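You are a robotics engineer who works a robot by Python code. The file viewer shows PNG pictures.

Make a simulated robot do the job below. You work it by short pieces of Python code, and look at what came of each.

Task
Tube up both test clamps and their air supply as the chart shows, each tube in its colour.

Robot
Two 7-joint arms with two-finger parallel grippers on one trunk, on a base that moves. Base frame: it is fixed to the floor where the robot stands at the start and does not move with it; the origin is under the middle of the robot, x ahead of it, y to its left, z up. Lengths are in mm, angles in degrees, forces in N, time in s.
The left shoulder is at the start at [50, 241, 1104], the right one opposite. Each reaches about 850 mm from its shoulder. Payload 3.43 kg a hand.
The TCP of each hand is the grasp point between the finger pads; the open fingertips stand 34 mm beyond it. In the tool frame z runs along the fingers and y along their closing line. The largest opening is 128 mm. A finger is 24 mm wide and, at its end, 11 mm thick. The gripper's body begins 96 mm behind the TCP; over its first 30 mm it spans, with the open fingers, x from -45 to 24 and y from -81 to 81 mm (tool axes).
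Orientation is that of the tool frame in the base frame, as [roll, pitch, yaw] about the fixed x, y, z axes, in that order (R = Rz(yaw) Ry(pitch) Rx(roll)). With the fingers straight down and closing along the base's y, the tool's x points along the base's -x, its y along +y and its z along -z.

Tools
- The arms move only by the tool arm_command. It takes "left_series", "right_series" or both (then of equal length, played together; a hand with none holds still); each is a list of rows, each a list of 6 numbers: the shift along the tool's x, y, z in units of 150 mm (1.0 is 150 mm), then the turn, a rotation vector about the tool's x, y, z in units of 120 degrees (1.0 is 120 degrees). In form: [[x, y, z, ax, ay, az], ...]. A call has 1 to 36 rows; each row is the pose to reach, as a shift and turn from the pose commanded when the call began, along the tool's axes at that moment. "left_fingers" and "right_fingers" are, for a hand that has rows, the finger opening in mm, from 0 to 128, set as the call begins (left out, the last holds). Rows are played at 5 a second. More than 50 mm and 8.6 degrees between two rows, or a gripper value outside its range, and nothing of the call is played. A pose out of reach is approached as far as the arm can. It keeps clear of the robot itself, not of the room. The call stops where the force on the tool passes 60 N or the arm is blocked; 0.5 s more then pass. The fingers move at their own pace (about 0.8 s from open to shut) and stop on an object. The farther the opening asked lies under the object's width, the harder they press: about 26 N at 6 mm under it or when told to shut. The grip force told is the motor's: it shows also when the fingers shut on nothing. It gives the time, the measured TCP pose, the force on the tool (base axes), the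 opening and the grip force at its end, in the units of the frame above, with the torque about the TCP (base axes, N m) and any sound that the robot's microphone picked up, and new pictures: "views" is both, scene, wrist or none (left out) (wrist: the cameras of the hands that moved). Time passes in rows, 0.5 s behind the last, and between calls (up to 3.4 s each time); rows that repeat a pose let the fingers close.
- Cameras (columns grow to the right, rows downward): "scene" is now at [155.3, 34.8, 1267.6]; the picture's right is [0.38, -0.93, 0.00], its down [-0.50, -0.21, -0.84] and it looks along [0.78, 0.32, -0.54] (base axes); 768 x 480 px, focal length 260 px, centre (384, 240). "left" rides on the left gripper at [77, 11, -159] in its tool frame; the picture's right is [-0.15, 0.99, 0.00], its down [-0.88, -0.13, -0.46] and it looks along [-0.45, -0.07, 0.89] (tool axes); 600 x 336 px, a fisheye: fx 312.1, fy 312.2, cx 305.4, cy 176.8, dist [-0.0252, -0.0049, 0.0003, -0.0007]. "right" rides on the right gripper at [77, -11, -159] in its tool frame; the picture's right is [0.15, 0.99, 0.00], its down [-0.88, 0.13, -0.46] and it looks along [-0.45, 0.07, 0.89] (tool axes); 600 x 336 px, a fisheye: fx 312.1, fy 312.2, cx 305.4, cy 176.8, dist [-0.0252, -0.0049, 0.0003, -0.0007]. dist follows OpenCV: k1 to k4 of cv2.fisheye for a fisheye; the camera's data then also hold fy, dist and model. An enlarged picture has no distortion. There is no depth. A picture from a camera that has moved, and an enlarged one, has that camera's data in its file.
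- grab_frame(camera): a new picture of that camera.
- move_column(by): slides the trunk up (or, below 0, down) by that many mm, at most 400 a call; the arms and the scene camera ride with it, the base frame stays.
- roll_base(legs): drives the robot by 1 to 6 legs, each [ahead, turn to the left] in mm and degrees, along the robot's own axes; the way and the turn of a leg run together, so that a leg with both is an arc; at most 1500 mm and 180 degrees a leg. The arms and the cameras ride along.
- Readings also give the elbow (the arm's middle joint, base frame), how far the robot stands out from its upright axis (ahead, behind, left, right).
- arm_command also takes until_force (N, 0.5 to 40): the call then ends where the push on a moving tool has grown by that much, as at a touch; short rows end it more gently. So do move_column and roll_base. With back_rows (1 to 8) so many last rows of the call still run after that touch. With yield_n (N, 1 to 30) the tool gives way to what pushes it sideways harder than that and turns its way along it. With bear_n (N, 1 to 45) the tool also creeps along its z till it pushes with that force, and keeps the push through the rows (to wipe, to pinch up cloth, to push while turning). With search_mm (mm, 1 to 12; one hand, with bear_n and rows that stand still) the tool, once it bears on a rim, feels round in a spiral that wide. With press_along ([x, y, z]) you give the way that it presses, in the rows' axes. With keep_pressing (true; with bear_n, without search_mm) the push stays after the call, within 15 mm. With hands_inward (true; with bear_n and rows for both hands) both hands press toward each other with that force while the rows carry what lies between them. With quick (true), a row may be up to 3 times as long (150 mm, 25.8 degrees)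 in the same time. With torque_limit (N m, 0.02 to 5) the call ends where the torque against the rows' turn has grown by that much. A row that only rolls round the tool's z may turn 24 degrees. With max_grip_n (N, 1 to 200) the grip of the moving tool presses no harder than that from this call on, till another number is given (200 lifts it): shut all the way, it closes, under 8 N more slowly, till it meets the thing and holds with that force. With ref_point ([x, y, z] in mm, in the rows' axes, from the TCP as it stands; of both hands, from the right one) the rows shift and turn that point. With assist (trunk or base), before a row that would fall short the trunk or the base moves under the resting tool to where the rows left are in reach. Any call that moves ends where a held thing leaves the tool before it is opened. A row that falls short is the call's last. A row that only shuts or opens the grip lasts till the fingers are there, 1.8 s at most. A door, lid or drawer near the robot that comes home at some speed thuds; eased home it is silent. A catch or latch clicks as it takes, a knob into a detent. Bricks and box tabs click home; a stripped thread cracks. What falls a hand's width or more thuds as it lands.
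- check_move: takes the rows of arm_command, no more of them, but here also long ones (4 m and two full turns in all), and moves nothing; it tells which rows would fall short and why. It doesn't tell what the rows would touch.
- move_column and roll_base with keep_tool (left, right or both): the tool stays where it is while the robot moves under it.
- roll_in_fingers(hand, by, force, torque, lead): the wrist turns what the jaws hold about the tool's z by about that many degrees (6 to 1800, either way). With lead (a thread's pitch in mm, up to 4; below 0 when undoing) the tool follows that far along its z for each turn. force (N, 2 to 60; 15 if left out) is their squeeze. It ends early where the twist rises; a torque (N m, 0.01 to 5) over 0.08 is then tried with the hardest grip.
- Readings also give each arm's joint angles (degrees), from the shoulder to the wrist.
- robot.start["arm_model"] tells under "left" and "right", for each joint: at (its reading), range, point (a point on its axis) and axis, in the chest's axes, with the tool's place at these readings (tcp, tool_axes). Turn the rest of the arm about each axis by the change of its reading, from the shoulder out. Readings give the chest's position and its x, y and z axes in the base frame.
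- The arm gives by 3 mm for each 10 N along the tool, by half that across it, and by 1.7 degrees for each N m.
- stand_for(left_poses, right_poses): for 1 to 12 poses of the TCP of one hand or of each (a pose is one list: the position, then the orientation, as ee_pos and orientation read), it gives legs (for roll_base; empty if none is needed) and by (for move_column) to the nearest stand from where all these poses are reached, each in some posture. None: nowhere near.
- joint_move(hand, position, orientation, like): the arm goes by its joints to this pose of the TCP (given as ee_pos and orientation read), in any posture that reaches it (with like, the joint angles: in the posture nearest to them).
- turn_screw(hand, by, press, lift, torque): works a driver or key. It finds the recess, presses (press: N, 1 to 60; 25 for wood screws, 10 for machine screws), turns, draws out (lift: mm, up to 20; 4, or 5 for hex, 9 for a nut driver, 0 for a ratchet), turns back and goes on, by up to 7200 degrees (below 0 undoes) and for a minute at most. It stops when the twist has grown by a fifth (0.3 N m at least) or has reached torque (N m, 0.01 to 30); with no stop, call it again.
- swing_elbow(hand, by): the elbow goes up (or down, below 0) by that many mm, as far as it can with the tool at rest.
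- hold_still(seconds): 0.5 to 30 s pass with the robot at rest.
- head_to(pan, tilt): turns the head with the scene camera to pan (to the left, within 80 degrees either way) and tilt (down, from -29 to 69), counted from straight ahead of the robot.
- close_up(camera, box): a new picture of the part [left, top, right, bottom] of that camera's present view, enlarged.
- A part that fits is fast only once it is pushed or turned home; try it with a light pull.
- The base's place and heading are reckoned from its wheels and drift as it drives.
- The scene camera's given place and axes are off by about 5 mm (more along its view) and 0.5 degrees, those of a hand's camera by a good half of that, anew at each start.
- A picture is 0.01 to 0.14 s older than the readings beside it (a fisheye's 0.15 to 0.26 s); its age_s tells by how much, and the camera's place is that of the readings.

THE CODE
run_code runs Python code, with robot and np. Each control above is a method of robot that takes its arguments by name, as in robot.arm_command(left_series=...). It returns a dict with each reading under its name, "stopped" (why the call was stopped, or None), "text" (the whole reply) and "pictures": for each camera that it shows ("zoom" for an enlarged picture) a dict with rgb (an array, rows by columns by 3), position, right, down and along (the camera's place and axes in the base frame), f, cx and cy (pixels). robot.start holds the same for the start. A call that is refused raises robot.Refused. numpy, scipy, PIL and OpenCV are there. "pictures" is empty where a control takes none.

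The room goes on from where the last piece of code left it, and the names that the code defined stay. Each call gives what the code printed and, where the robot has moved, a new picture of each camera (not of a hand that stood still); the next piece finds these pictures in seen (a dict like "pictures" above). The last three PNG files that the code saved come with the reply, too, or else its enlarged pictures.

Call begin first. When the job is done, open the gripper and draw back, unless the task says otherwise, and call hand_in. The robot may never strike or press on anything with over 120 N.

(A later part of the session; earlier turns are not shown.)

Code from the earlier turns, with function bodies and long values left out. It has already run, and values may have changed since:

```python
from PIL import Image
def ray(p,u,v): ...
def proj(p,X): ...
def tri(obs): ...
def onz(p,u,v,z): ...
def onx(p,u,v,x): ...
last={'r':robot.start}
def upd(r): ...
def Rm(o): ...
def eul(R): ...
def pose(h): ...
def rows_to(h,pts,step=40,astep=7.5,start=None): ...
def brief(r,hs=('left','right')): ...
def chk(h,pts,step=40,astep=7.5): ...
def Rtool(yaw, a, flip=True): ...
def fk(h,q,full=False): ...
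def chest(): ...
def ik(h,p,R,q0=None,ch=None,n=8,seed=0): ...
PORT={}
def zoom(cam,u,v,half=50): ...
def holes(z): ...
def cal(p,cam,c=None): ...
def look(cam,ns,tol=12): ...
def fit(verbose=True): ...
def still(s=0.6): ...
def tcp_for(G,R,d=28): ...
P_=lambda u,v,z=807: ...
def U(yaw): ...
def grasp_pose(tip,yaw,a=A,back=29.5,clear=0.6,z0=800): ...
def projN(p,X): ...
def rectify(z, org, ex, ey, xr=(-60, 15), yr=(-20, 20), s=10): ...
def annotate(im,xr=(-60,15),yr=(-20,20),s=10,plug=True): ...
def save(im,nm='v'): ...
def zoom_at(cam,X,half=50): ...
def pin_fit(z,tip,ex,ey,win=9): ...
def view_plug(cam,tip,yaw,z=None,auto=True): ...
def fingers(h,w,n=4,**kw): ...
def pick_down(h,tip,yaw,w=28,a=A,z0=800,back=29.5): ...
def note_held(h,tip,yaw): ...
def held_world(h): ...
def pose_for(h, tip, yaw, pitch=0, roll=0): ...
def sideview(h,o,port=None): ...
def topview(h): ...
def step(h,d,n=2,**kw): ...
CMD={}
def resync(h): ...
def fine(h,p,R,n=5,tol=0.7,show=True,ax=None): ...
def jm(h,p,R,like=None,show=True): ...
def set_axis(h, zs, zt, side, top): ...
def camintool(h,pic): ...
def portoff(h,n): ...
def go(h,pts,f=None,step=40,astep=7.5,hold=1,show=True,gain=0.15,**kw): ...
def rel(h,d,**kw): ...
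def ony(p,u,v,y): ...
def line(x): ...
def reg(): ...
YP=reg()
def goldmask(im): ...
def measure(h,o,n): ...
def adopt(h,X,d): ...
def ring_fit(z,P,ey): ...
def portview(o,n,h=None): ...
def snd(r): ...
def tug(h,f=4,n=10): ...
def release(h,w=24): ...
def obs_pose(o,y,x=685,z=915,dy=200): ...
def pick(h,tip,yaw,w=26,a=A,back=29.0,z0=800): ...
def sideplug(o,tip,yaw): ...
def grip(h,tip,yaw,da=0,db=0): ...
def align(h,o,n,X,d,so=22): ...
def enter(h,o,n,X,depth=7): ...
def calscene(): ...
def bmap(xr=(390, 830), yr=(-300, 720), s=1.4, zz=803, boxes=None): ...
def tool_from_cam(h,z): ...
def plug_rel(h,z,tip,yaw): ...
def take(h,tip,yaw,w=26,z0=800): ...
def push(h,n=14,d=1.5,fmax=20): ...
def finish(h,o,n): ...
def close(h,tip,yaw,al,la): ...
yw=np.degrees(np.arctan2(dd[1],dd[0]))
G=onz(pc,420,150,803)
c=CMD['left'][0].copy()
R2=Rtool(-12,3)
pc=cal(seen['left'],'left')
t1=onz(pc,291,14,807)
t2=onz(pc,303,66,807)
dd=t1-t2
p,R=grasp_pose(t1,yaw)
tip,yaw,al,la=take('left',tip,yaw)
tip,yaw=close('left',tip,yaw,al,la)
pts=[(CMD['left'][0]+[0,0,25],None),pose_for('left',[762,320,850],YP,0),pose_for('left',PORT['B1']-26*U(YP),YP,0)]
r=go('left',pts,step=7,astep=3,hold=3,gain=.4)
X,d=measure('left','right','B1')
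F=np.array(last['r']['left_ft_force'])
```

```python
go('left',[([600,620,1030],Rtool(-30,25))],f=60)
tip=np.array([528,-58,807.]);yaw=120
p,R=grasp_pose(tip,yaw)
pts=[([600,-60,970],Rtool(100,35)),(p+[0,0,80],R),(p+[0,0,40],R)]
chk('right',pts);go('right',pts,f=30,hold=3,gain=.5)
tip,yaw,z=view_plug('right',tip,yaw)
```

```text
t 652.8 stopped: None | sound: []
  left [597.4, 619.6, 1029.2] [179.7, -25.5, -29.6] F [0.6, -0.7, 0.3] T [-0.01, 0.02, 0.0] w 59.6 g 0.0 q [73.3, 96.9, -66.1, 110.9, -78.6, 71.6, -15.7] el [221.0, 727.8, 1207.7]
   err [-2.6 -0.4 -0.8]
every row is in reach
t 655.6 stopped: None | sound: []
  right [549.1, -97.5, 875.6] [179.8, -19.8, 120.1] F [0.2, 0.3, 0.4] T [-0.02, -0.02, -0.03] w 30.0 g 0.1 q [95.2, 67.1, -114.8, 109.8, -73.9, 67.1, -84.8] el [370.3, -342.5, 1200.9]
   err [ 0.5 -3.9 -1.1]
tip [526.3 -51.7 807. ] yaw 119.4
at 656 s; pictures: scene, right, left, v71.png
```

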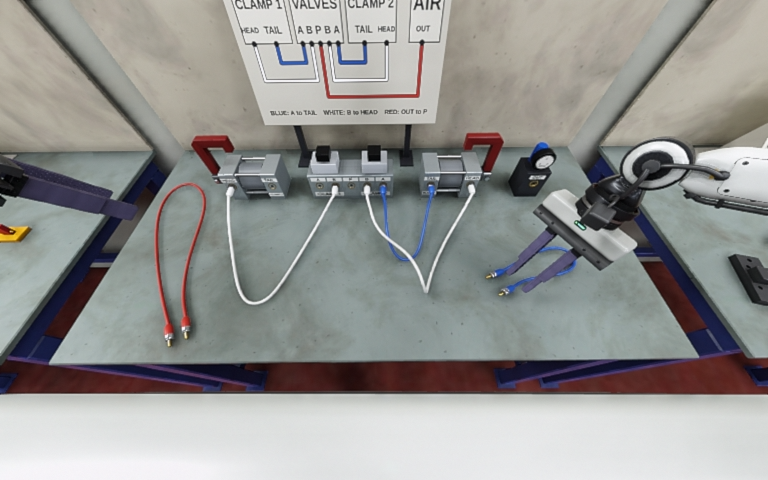

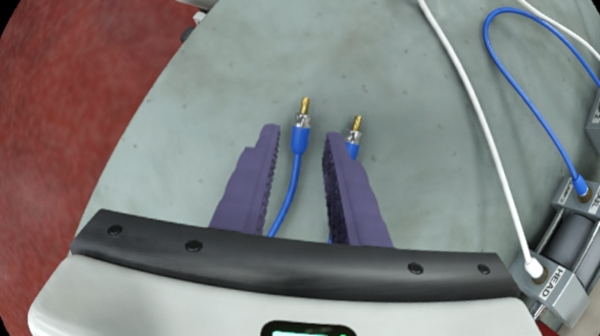

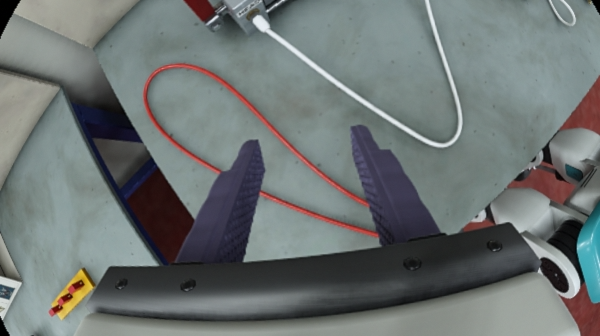

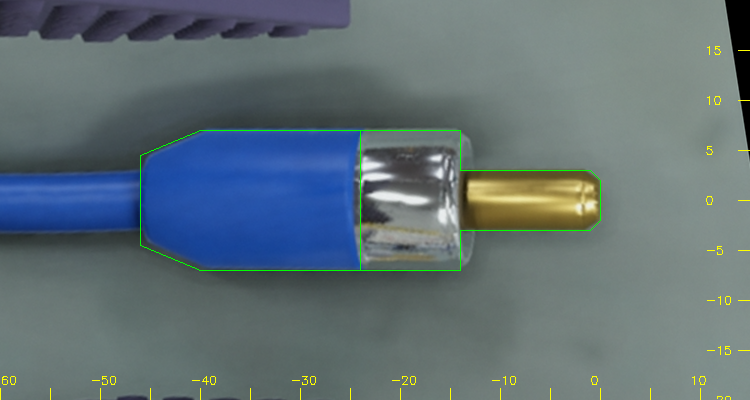

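```python
tip,yaw,al,la=take('right',tip,yaw)
assert abs(la)<5 and abs(al-29)<5
tip,yaw=close('right',tip,yaw,al,la)
pts=[pose_for('right',[545,-60,850],yaw),pose_for('right',[600,-70,930],105),pose_for('right',[620,-70,1040],100)]
chk('right',pts);r=go('right',pts,step=9,astep=3,hold=3);print(snd(r))
zz=robot.close_up(camera='scene',box=[420,140,680,310])
```

```text
t 660.4 stopped: stopped in row 7 (right hand): the force on the tool changed by as much as was asked; the commanded pose now lies on the row's line, as far along as the tool got | sound: []
  right [546.3, -86.8, 836.1] [179.7, -20.0, 119.7] F [-0.9, 0.5, -0.3] T [0.0, 0.03, 0.01] w 26.0 g 0.0 q [90.0, 64.2, -116.8, 107.9, -76.8, 60.5, -84.2] el [383.7, -335.2, 1187.8]
   err [0.  0.3 4. ]
touch dz [0.  0.3 0. ]
tip [525.2 -52.4 807. ] yaw 119.4
rel 27.6 1.1 0.2
t 662.6 stopped: None | sound: []
  right [545.7, -88.3, 838.0] [179.7, -20.0, 119.5] F [0.2, 0.5, 0.7] T [0.02, 0.01, -0.02] w 12.8 g 25.9 q [90.0, 64.6, -116.7, 107.9, -76.6, 60.7, -84.5] el [382.0, -335.6, 1188.9]
tip [527.3 -52.2 807. ] yaw 119.3
rel [29.3 -0.7 -0. ]
every row is in reach
t 669.3 stopped: None | sound: []
  right [626.3, -108.8, 1068.1] [-179.9, -20.1, 99.6] F [-0.5, 0.5, -0.2] T [0.03, 0.01, -0.01] w 12.8 g 25.8 q [114.8, 62.8, -105.4, 96.1, -59.6, 87.8, -66.8] el [378.4, -330.2, 1256.5]
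   err [-0.5  0.  -1.2]
[]
at 669 s; pictures: scene, right, v72.png, v73.png
```

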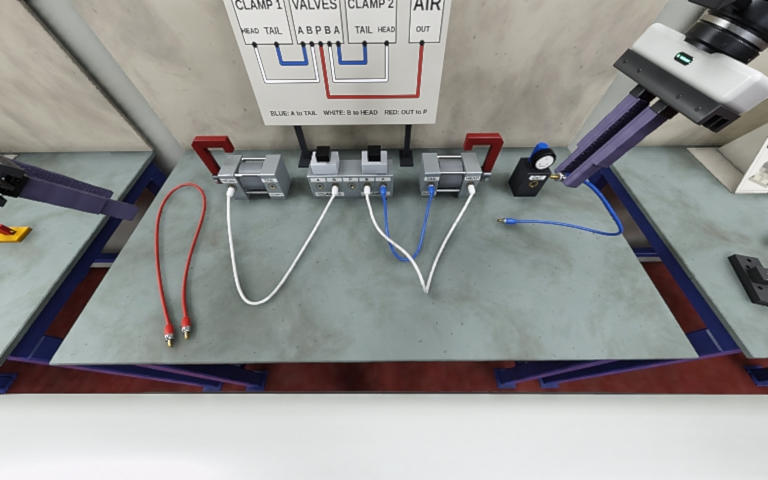

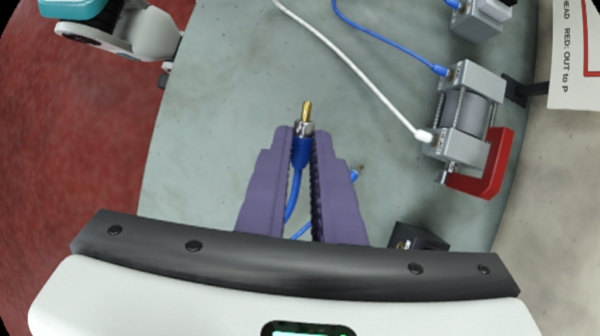

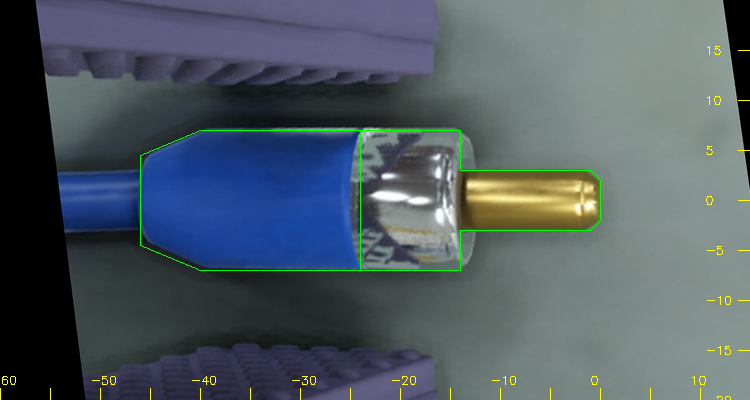

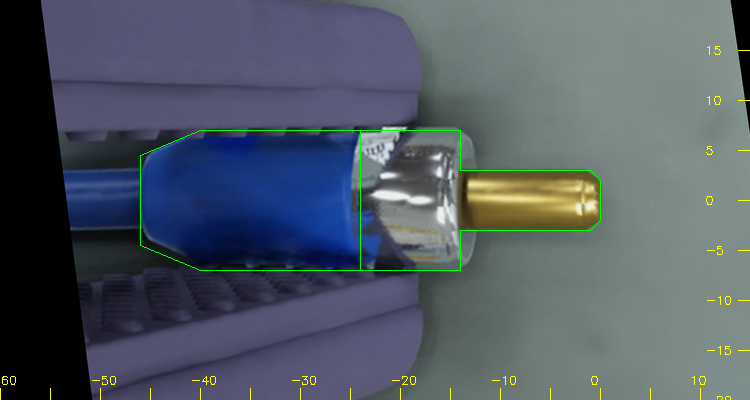

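```python
sc=cal(seen['scene'],'scene');pc=cal(seen['right'],'right')
print(tri([(sc,498,220),(pc,362,165)]),tri([(sc,510,221),(pc,353,178)]))
for dist in (0,):
    print(onz(sc,622,230,950),onz(sc,622,230,990))
```

```text
(array([ 725.3, -101.1,  807.5]), [0.1, 0.1]) (array([ 715.3, -123.1,  817.6]), [1.2, 1.2])
[ 591.3 -233.3  950. ] [ 562.5 -188.9  990. ]
at 669 s; pictures: none, as the robot has not moved
```

```python
pts=[pose_for('right',[570,-70,1150],95,0),pose_for('right',[540,150,1150],80,0),pose_for('right',[550,330,1150],70,0)]
rr=chk('right',pts)
print([ik('right',*p,q0=last['r']['right_joint angles'],n=0)[0][1:4] for p in pts])
```

```text
every row is in reach
[(np.float64(0.004333250226769344), np.float64(12.889069825018282), array([123.6,  66.2, -94. , 100. , -53.8, 102.1, -52.4])), (np.float64(0.001323394067486902), np.float64(29.703876605303947), array([121.1,  40.4, -84.8, 114.3, -56.8,  82.3,  -1.5])), (np.float64(0.0023864607840169785), np.float64(29.797904920045756), array([122.8,   6.8, -85.9,  94.4, -63.8,  75.9,  20.7]))]
at 670 s; pictures: scene
```

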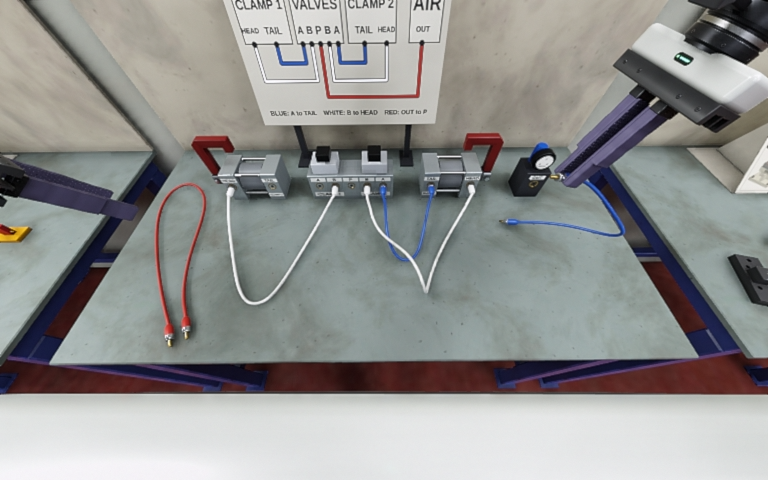

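```python
r=go('right',[pose_for('right',[590,-70,1150],95,0)],step=9,hold=3);still(2)
zz=robot.close_up(camera='scene',box=[440,100,760,300])
```

```text
t 673.5 stopped: None | sound: []
  right [595.3, -108.6, 1179.9] [-179.8, -19.9, 95.0] F [-1.2, -0.1, 0.0] T [0.01, -0.01, -0.03] w 12.8 g 25.2 q [125.8, 62.8, -99.4, 95.3, -53.7, 100.2, -55.7] el [364.6, -328.6, 1293.0]
   err [1.9 0.7 0.6]
at 676 s; pictures: scene, right, 878_zoom.png
```

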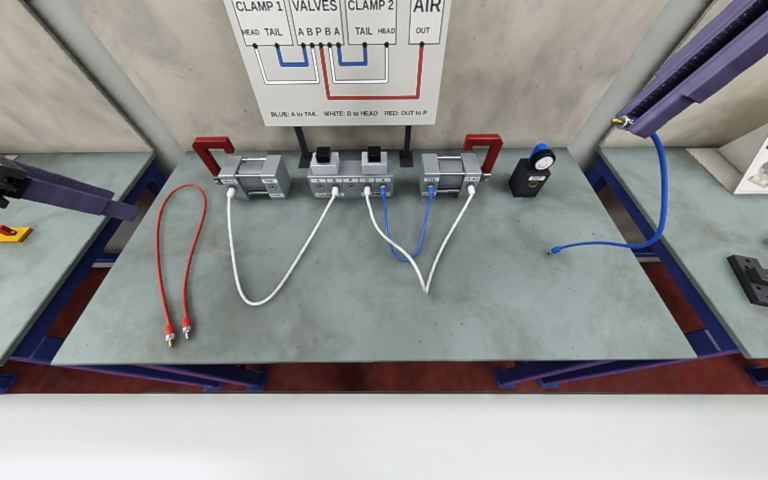

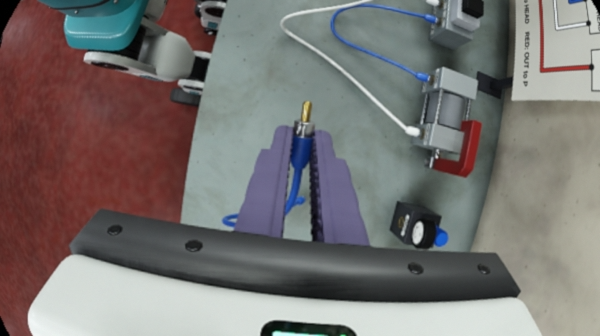

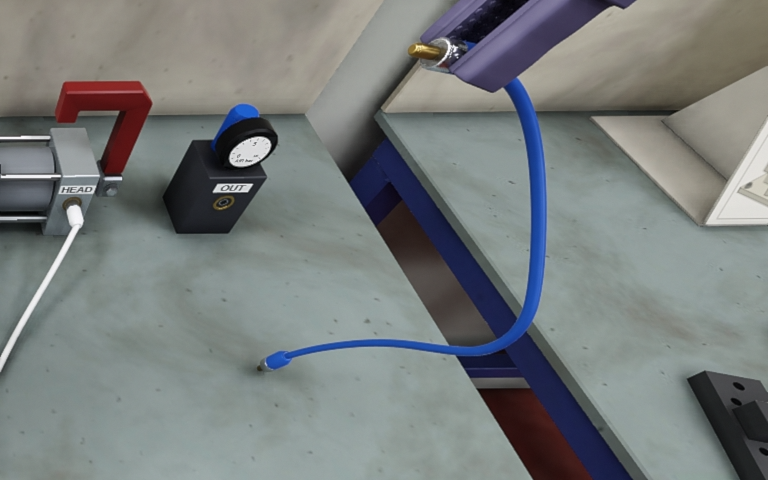

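```python
sc=cal(seen['scene'],'scene');pc=cal(seen['right'],'right')
print(tri([(sc,554,250),(pc,300,201)]))
pts=[pose_for('right',[600,-70,1280],90,30)]
rr=chk('right',pts);assert 'every row' in rr['text']
r=go('right',pts,step=9,astep=3,hold=3);still(2)
zs_=cal(robot.close_up(camera='scene',box=[440,100,760,300])['pictures']['zoom'],'scene')
z=zoom_at('left',np.array([600,-130,900.]),60);Image.fromarray(z['rgb']).save('w6.png');Image.fromarray(zs_['rgb']).save('w7.png')
```

```text
(array([ 627.1, -198.2,  825.3]), [2.0, 2.0])
every row is in reach
t 678.6 stopped: None | sound: []
  right [601.6, -119.4, 1284.6] [-179.7, -50.1, 89.6] F [0.1, 0.6, -1.4] T [0.01, -0.01, 0.0] w 12.8 g 25.7 q [125.4, 66.2, -93.8, 77.7, -32.0, 100.2, -57.8] el [349.3, -338.2, 1278.7]
   err [ 1.6 -0.6 -1.1]
at 681 s; pictures: scene, right, w6.png, w7.png
```

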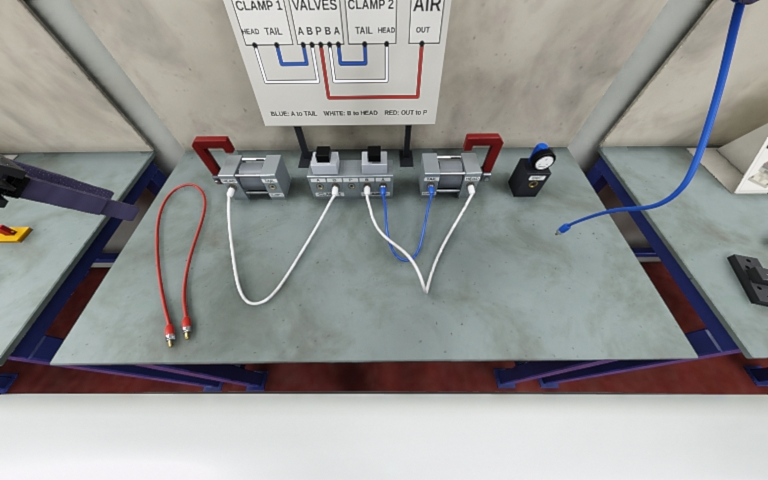

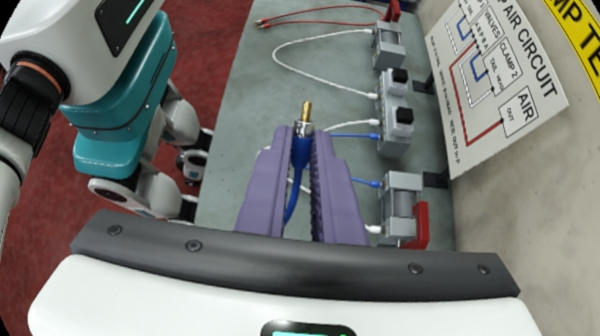

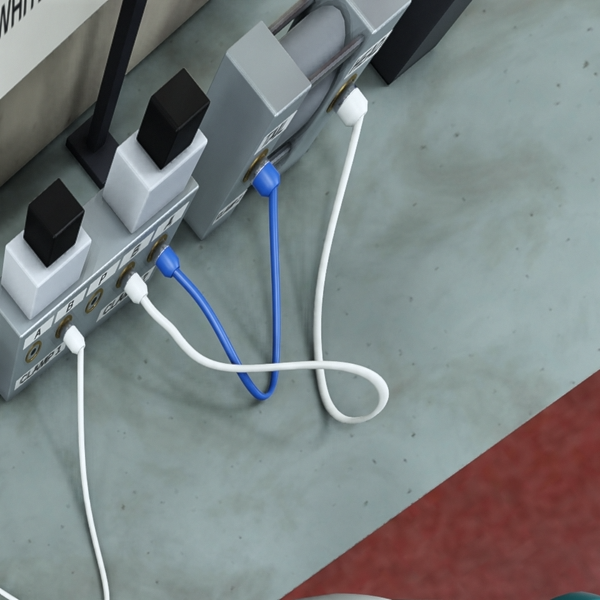

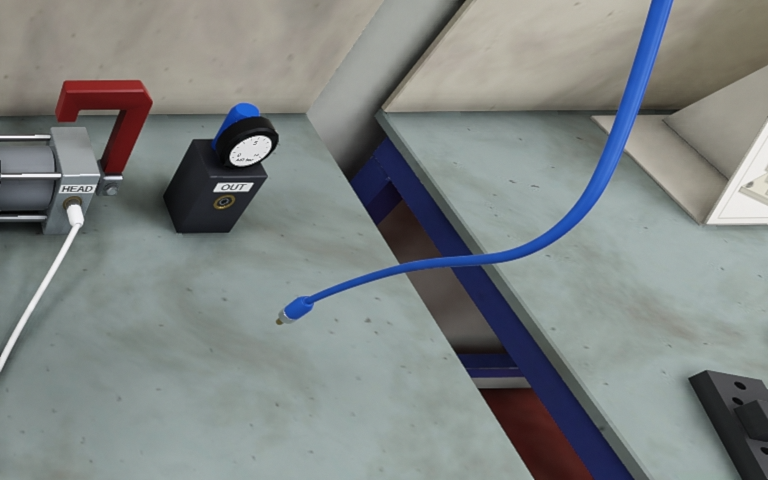

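```python
pts=[pose_for('right',[610,-40,1305],88,32),pose_for('right',[590,350,1305],75,32)]
rr=chk('right',pts);assert 'every row' in rr['text']
r=go('right',pts,step=14,astep=3,hold=2);print(snd(r));still(2)
```

```text
every row is in reach
t 687.6 stopped: None | sound: []
  right [581.5, 302.9, 1309.4] [-179.7, -52.1, 74.5] F [-0.2, -0.8, -0.7] T [0.02, 0.0, -0.03] w 12.8 g 25.7 q [137.7, 21.1, -98.9, 96.4, -43.6, 42.5, -1.7] el [432.3, -159.8, 1413.4]
   err [4.2 0.2 0.4]
[]
at 690 s; pictures: scene, right
```

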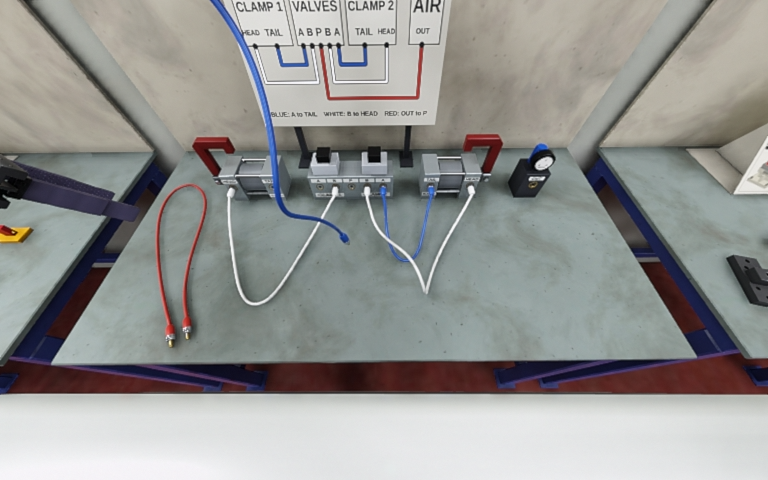

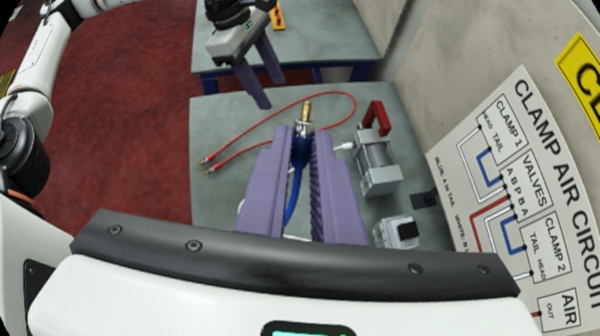

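```python
pts=[pose_for('right',[615,385,1290],72,30),pose_for('right',[615,385,1170],70,18),pose_for('right',[590,340,1040],68,5)]
rr=chk('right',pts);assert 'every row' in rr['text']
r=go('right',pts,step=10,astep=3,hold=2);print(snd(r));still(1)
z=zoom_at('left',np.array([600,280,850.]),90);Image.fromarray(z['rgb']).save('w6.png')
```

```text
every row is in reach
t 696.1 stopped: None | sound: []
  right [577.1, 301.2, 1064.2] [-179.8, -24.7, 67.8] F [0.0, 0.1, -0.1] T [0.02, 0.01, -0.01] w 12.8 g 25.8 q [134.1, 0.8, -119.2, 100.9, -51.1, 37.7, 12.1] el [460.8, -51.9, 1405.7]
   err [ 2.8 -0.  -1.6]
[]
at 697 s; pictures: scene, right, w6.png
```

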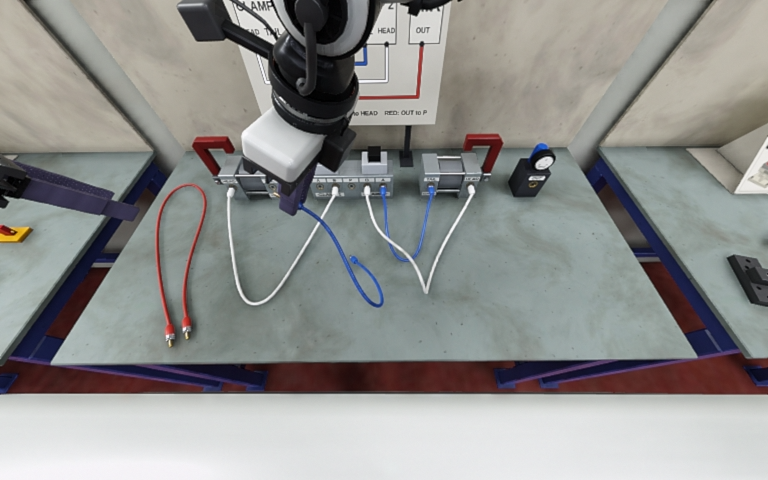

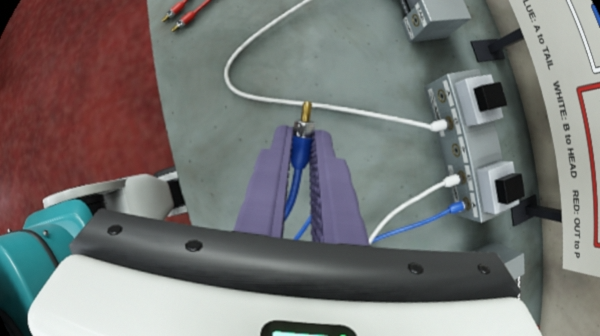

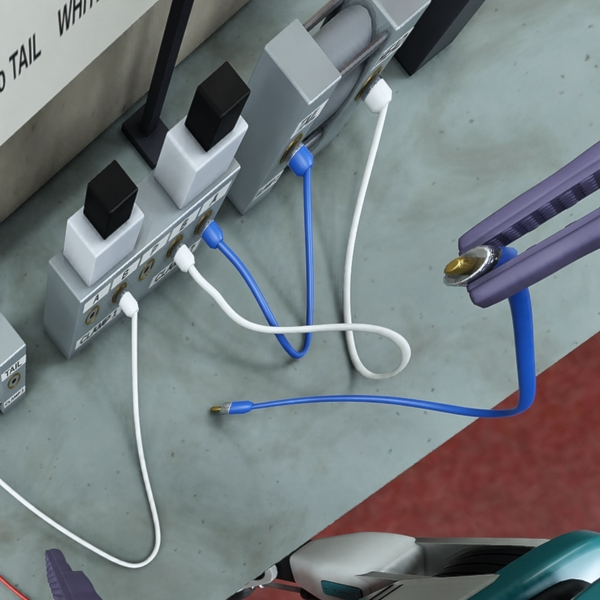

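```python
sc=cal(seen['scene'],'scene');print(tri([(sc,352,258),(z,218,409)]),tri([(sc,379,306),(z,520,408)]))
pts=[pose_for('right',[600,345,930],66,0),pose_for('right',[605,350,850],66,0)]
rr=chk('right',pts);assert 'every row' in rr['text']
r=go('right',pts,step=9,astep=3,hold=2);print(snd(r));still(1)
z=zoom_at('left',np.array([600,280,830.]),90);Image.fromarray(z['rgb']).save('w6.png')
```

```text
(array([622.2, 255. , 802.9]), [1.0, 1.0]) (array([459.6, 187.8, 941.5]), [0.6, 0.6])
every row is in reach
t 701.9 stopped: None | sound: []
  right [589.3, 314.7, 879.4] [-179.7, -20.1, 65.6] F [0.4, 0.5, 0.3] T [0.03, 0.01, 0.03] w 12.8 g 25.9 q [109.8, -10.3, -128.8, 91.4, -78.2, 31.4, 29.8] el [520.9, 4.9, 1288.0]
   err [0.3 0.7 0.1]
[]
at 703 s; pictures: scene, right, w6.png
```

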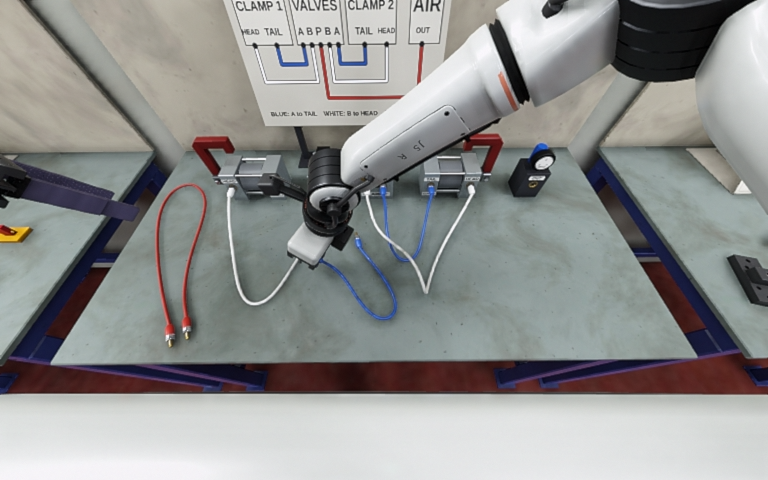

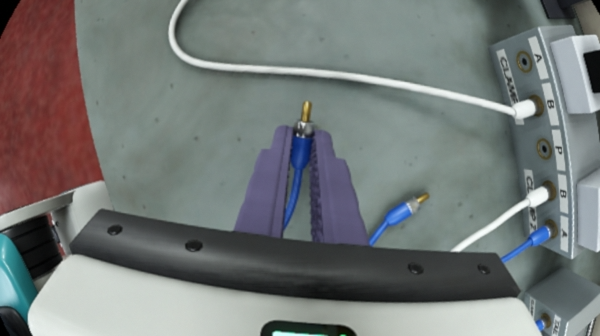

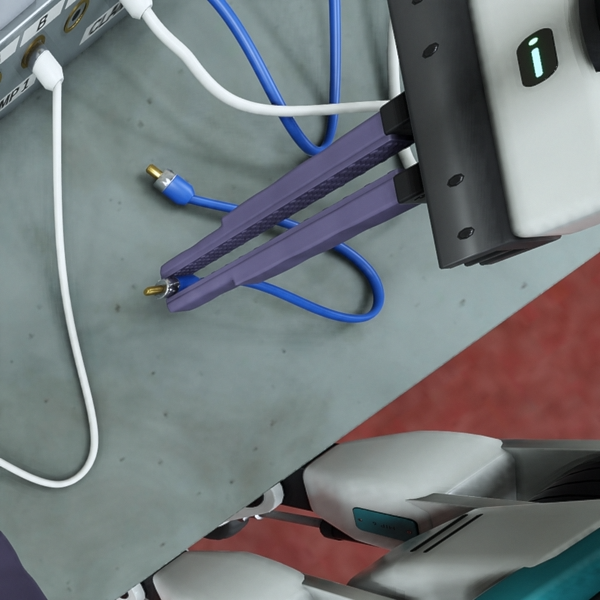

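```python
rel('right',[0,0,-34],step=6,show=False);rel('right',[0,0,-12],step=1.5,until_force=3,show=False)
fingers('right',26)
c=CMD['right'][0]
go('right',[(c+[0,0,70],None)],step=15,hold=2)
pc=cal(robot.grab_frame(camera='right')['pictures']['right'],'right');Image.fromarray(pc['rgb']).save('w8.png')
go('right',[([620,60,980],Rtool(72,45)),([660,-20,970],Rtool(72,60))],f=110)
bmap(boxes=([130,130,450,370],[350,130,670,370]))
```

```text
t 706.7 stopped: stopped in row 8 (right hand): the force on the tool changed by as much as was asked; the commanded pose now lies on the row's line, as far along as the tool got | sound: []
  right [589.3, 314.3, 837.9] [-179.7, -20.0, 65.6] F [-0.3, -0.9, 0.4] T [-0.06, 0.02, 0.0] w 12.8 g 26.1 q [98.2, -7.9, -125.2, 88.1, -91.9, 36.5, 33.4] el [533.5, -6.3, 1230.7]
   err [0.3 0.2 4.6]
t 708.1 stopped: None | sound: []
  right [589.4, 314.3, 837.9] [-179.7, -20.0, 65.6] F [-0.3, 0.3, 0.6] T [0.0, -0.01, 0.0] w 25.7 g 0.0 q [98.2, -7.9, -125.3, 88.1, -91.9, 36.5, 33.4] el [533.5, -6.3, 1230.7]
t 709.6 stopped: None | sound: []
  right [589.9, 315.4, 908.4] [-179.8, -20.3, 65.6] F [0.5, 0.2, -0.1] T [0.02, 0.01, 0.01] w 25.7 g 0.0 q [105.3, -4.3, -118.2, 92.5, -85.0, 42.8, 29.9] el [529.2, -25.8, 1271.5]
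   err [0.6 1.1 0.5]
t 712.2 stopped: None | sound: []
  right [662.3, -19.5, 967.2] [179.5, -60.0, 72.7] F [-0.4, 0.0, -0.3] T [-0.03, -0.02, -0.01] w 110.1 g 0.0 q [81.5, 71.2, -100.5, 102.7, -33.8, 37.8, -79.9] el [348.4, -354.5, 1175.6]
   err [ 2.3  0.5 -2.8]
at 712 s; pictures: scene, right, w8.png, m74.png
```

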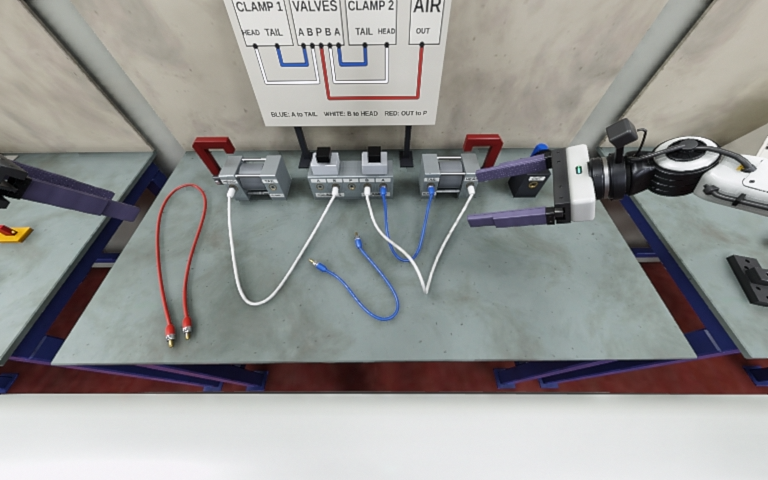

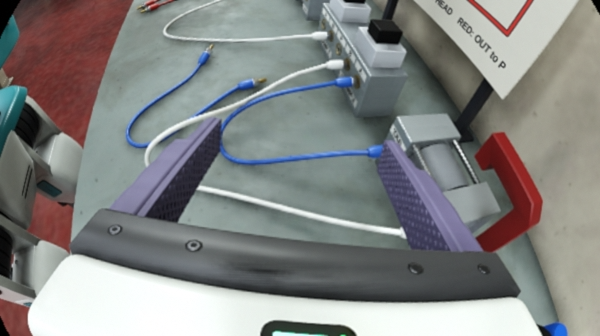

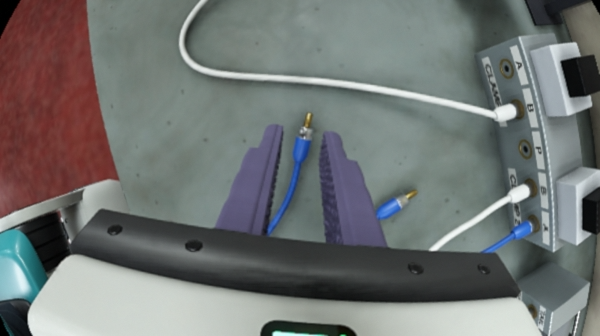

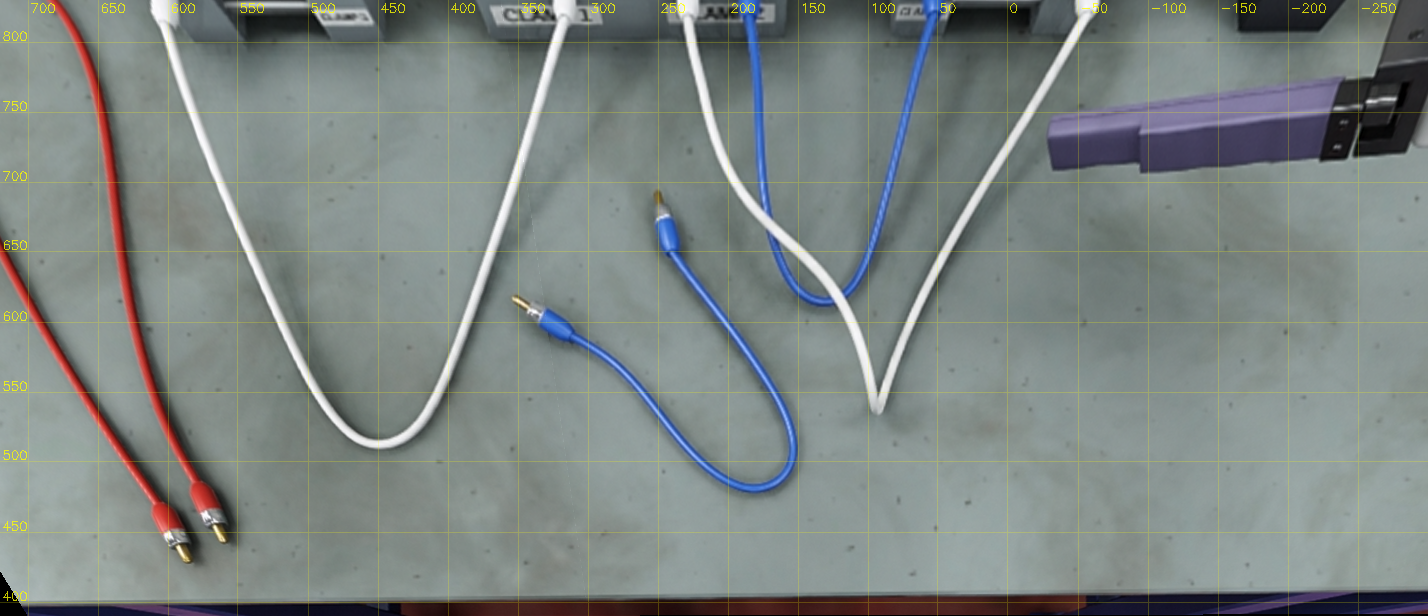

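```python
t1=np.array([617,353,807.]);yaw=57
p,R=grasp_pose(t1,yaw)
pts=[([600,420,980],Rtool(20,20)),(p+[0,0,80],R),(p+[0,0,40],R)]
rr=chk('left',pts);assert 'every row' in rr['text']
go('left',pts,f=30,hold=3,gain=.5)
tip,yaw,z=view_plug('left',t1,yaw)
assert np.linalg.norm(tip-t1)<12
tip,yaw,al,la=take('left',tip,yaw)
assert abs(la)<5 and abs(al-29)<5
tip,yaw=close('left',tip,yaw,al,la)
pts=[pose_for('left',tip+[0,0,40],yaw),pose_for('left',[630,330,1040],45,5),pose_for('left',[650,340,1200],30,25),pose_for('left',[660,350,1270],20,30)]
chk('left',pts);print([ik('left',*p,q0=last['r']['left_joint angles'],n=0)[0][1:4] for p in pts])
```

```text
every row is in reach
t 715.4 stopped: None | sound: []
  left [594.5, 320.7, 875.1] [179.5, -19.7, 57.6] F [-0.7, -0.3, -0.1] T [0.0, -0.03, 0.0] w 29.6 g 0.0 q [75.7, 28.9, -93.7, 112.7, -118.1, 100.6, 141.8] el [503.0, 552.3, 1127.0]
   err [-0.1  2.2 -1.6]
tip [611.3 349.  807. ] yaw 60.5
t 720.0 stopped: stopped in row 6 (left hand): the force on the tool changed by as much as was asked; the commanded pose now lies on the row's line, as far along as the tool got | sound: []
  left [591.3, 314.1, 836.2] [179.9, -20.2, 60.6] F [0.6, 0.3, 0.0] T [0.02, 0.0, -0.02] w 26.2 g 0.2 q [71.5, 26.0, -96.1, 108.2, -121.9, 98.6, 145.2] el [504.4, 537.0, 1107.2]
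   err [0.  0.5 4.1]
touch dz [0.  0.5 0.1]
tip [611.6 349.  807. ] yaw 61.4
rel 28.9 0.7 0.8
t 722.5 stopped: None | sound: []
  left [591.9, 310.7, 836.4] [179.9, -20.2, 60.6] F [-0.2, -0.9, -0.3] T [0.02, -0.02, -0.01] w 12.9 g 26.3 q [71.5, 25.8, -96.1, 108.0, -121.9, 98.6, 145.1] el [504.4, 537.0, 1107.2]
tip [611.4 348.8 807. ] yaw 61.0
rel [29.3  1.1  0.4]
every row is in reach
[(np.float64(0.006315464044174477), np.float64(21.15845509692778), array([  90.7,   24.3, -110. ,  111.3, -106.9,   88.8,  150.8])), (np.float64(0.0034459472251857437), np.float64(27.254076426133437), array([ 125.7,   21.6, -111.1,  115.4,  -81.2,   87.7,  131.6])), (np.float64(0.0035900972476534854), np.float64(18.736770803182708), array([ 143.1,   23.8, -105.5,  118.9,  -84. ,   96.3,  115.2])), (np.float64(0.003763118870536098), np.float64(16.804711467514508), array([145.2,  32.7, -98.6, 119.2, -88.2,  98.2,  99.2]))]
at 723 s; pictures: scene, left, v75.png, v76.png, v77.png
```

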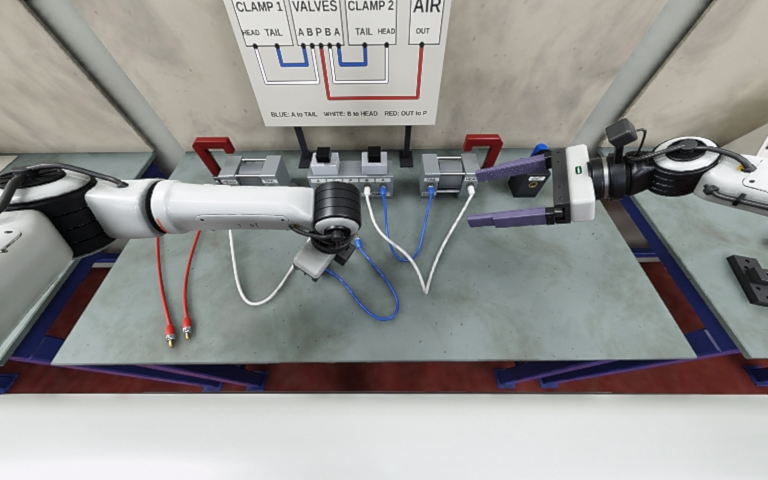

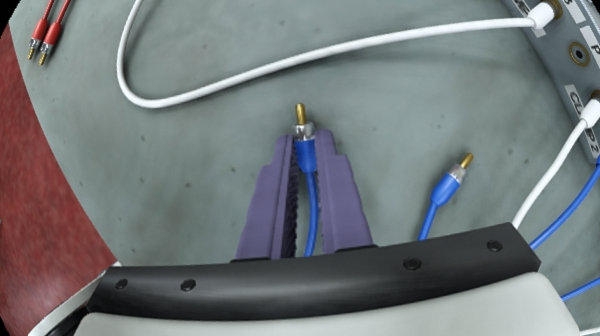

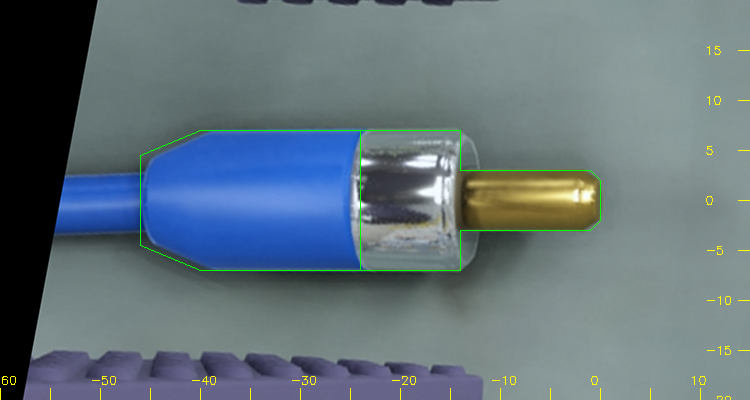

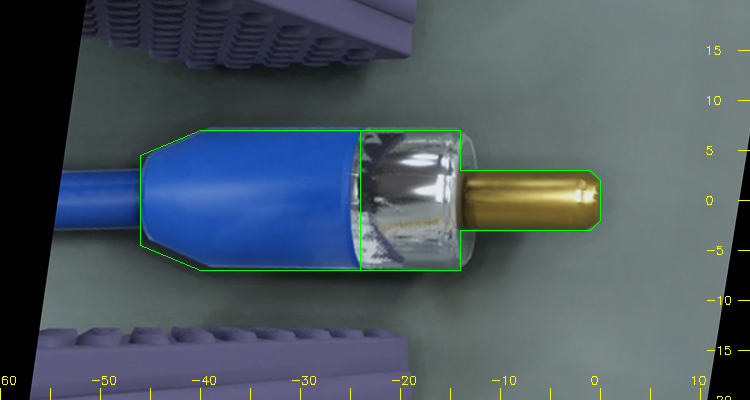

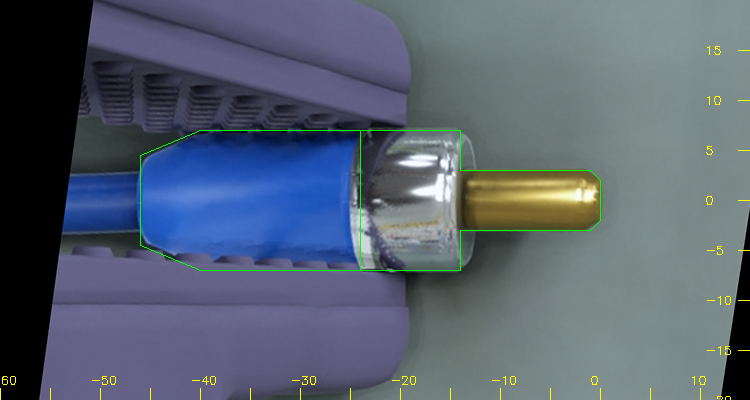

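```python
pts=[pose_for('left',tip+[0,0,40],yaw),pose_for('left',[645,335,1040],45,5),pose_for('left',[680,345,1200],28,25)]
rr=chk('left',pts);assert 'every row' in rr['text']
r=go('left',pts,step=13,astep=3,hold=1);print(snd(r))
pts=[pose_for('left',[700,370,1275],15,30),pose_for('left',[730,480,1275],0,30)]
rr=chk('left',pts);assert 'every row' in rr['text']
r=go('left',pts,step=9,astep=3,hold=2);print(snd(r));still(2)
z=zoom_at('right',np.array([670,430,870.]),70);Image.fromarray(z['rgb']).save('w6.png')
```

```text
every row is in reach
t 729.1 stopped: None | sound: []
  left [639.3, 321.3, 1210.6] [179.9, -44.6, 28.3] F [0.1, -0.4, -0.4] T [-0.02, 0.02, 0.0] w 12.9 g 25.6 q [134.2, 26.5, -100.2, 115.1, -91.6, 100.2, 109.4] el [438.3, 537.2, 1396.6]
   err [ 1.8 -1.1  0.7]
[]
every row is in reach
t 734.3 stopped: None | sound: []
  left [683.9, 481.5, 1280.1] [179.6, -49.8, 0.4] F [-0.2, 0.5, 0.0] T [-0.05, 0.0, 0.02] w 12.9 g 26.3 q [134.4, 66.1, -94.3, 114.8, -95.9, 82.5, 49.4] el [339.3, 693.0, 1299.1]
   err [ 2.7  1.5 -0.6]
[]
at 737 s; pictures: scene, left, w6.png
```

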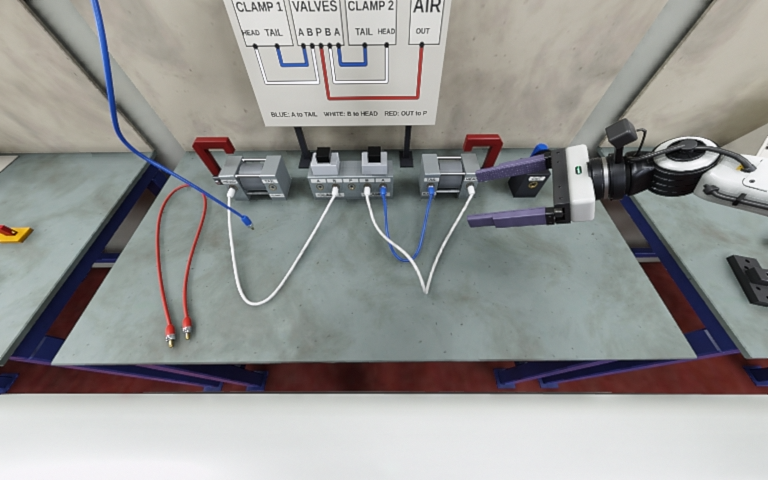

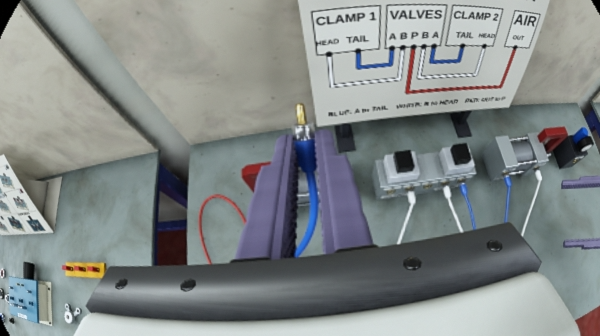

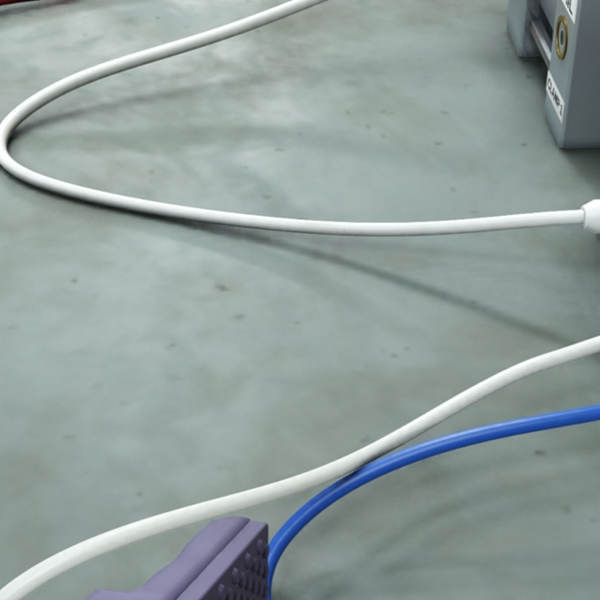

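```python
sc=cal(seen['scene'],'scene');print(onz(sc,252,228,880))
go('right',[([670,70,960],Rtool(78,70))],hold=2)
pts=[pose_for('left',[760,490,1200],0,22),pose_for('left',[760,490,1130],0,14)]
rr=chk('left',pts);assert 'every row' in rr['text']
r=go('left',pts,step=8,astep=3,hold=2);print(snd(r));still(1)
z=zoom_at('right',np.array([670,430,850.]),80);Image.fromarray(z['rgb']).save('w6.png')
```

```text
[651.2 461.5 880. ]
t 739.5 stopped: None | sound: []
  right [671.0, 72.2, 957.0] [179.1, -69.7, 78.9] F [-0.1, 0.2, 0.4] T [0.02, -0.03, -0.01] w 110.1 g 0.1 q [70.0, 58.4, -93.1, 97.7, -22.9, 34.2, -93.3] el [403.4, -321.8, 1137.4]
   err [ 1.   2.2 -3. ]
every row is in reach
t 743.5 stopped: None | sound: []
  left [715.8, 488.7, 1146.8] [179.8, -34.0, 0.1] F [0.2, 0.4, -0.3] T [-0.04, -0.03, 0.01] w 12.9 g 26.5 q [123.7, 63.4, -104.0, 109.0, -94.8, 76.6, 46.3] el [368.7, 682.6, 1281.1]
   err [ 1.1 -1.3 -2.1]
[]
at 745 s; pictures: scene, right, left, w6.png
```

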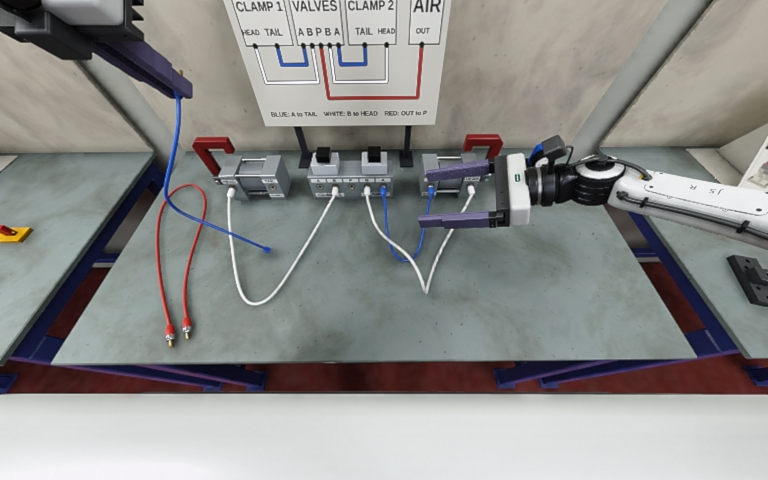

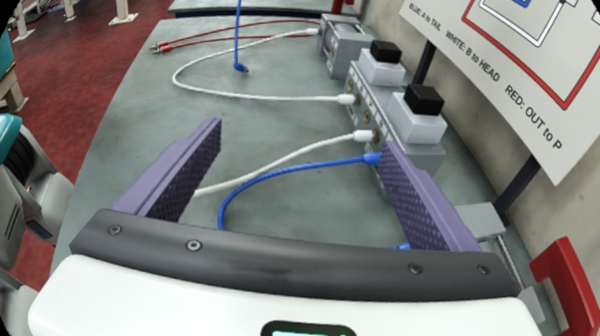

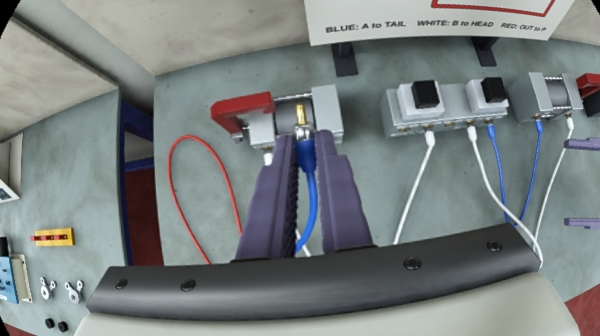

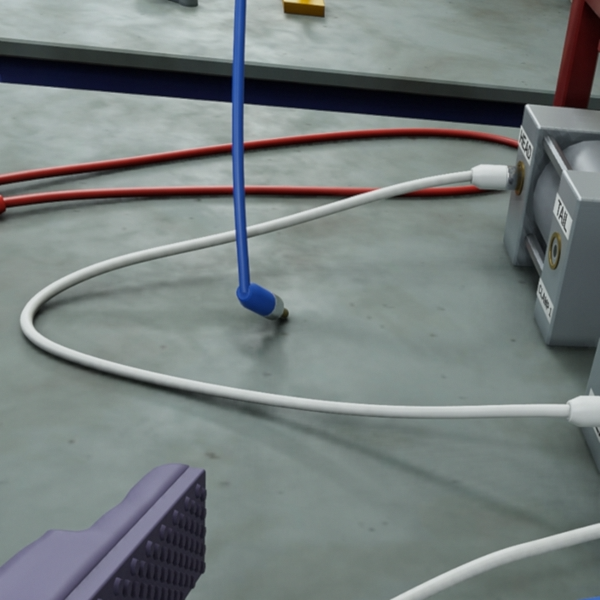

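```python
pts=[pose_for('left',[755,500,1040],0,5),pose_for('left',[755,500,930],0,0)]
rr=chk('left',pts);assert 'every row' in rr['text']
r=go('left',pts,step=8,astep=3,hold=2);print(snd(r));still(1)
z=zoom_at('right',np.array([670,430,850.]),80);Image.fromarray(z['rgb']).save('w6.png')
```

```text
every row is in reach
t 750.4 stopped: None | sound: []
  left [713.9, 499.7, 957.6] [180.0, -19.7, 0.2] F [0.3, 0.0, -0.5] T [-0.01, -0.02, -0.02] w 12.9 g 25.5 q [107.2, 59.8, -115.0, 103.2, -98.1, 64.0, 45.6] el [400.7, 678.8, 1236.7]
   err [-1.7 -0.3 -1.7]
[]
at 751 s; pictures: scene, left, w6.png
```

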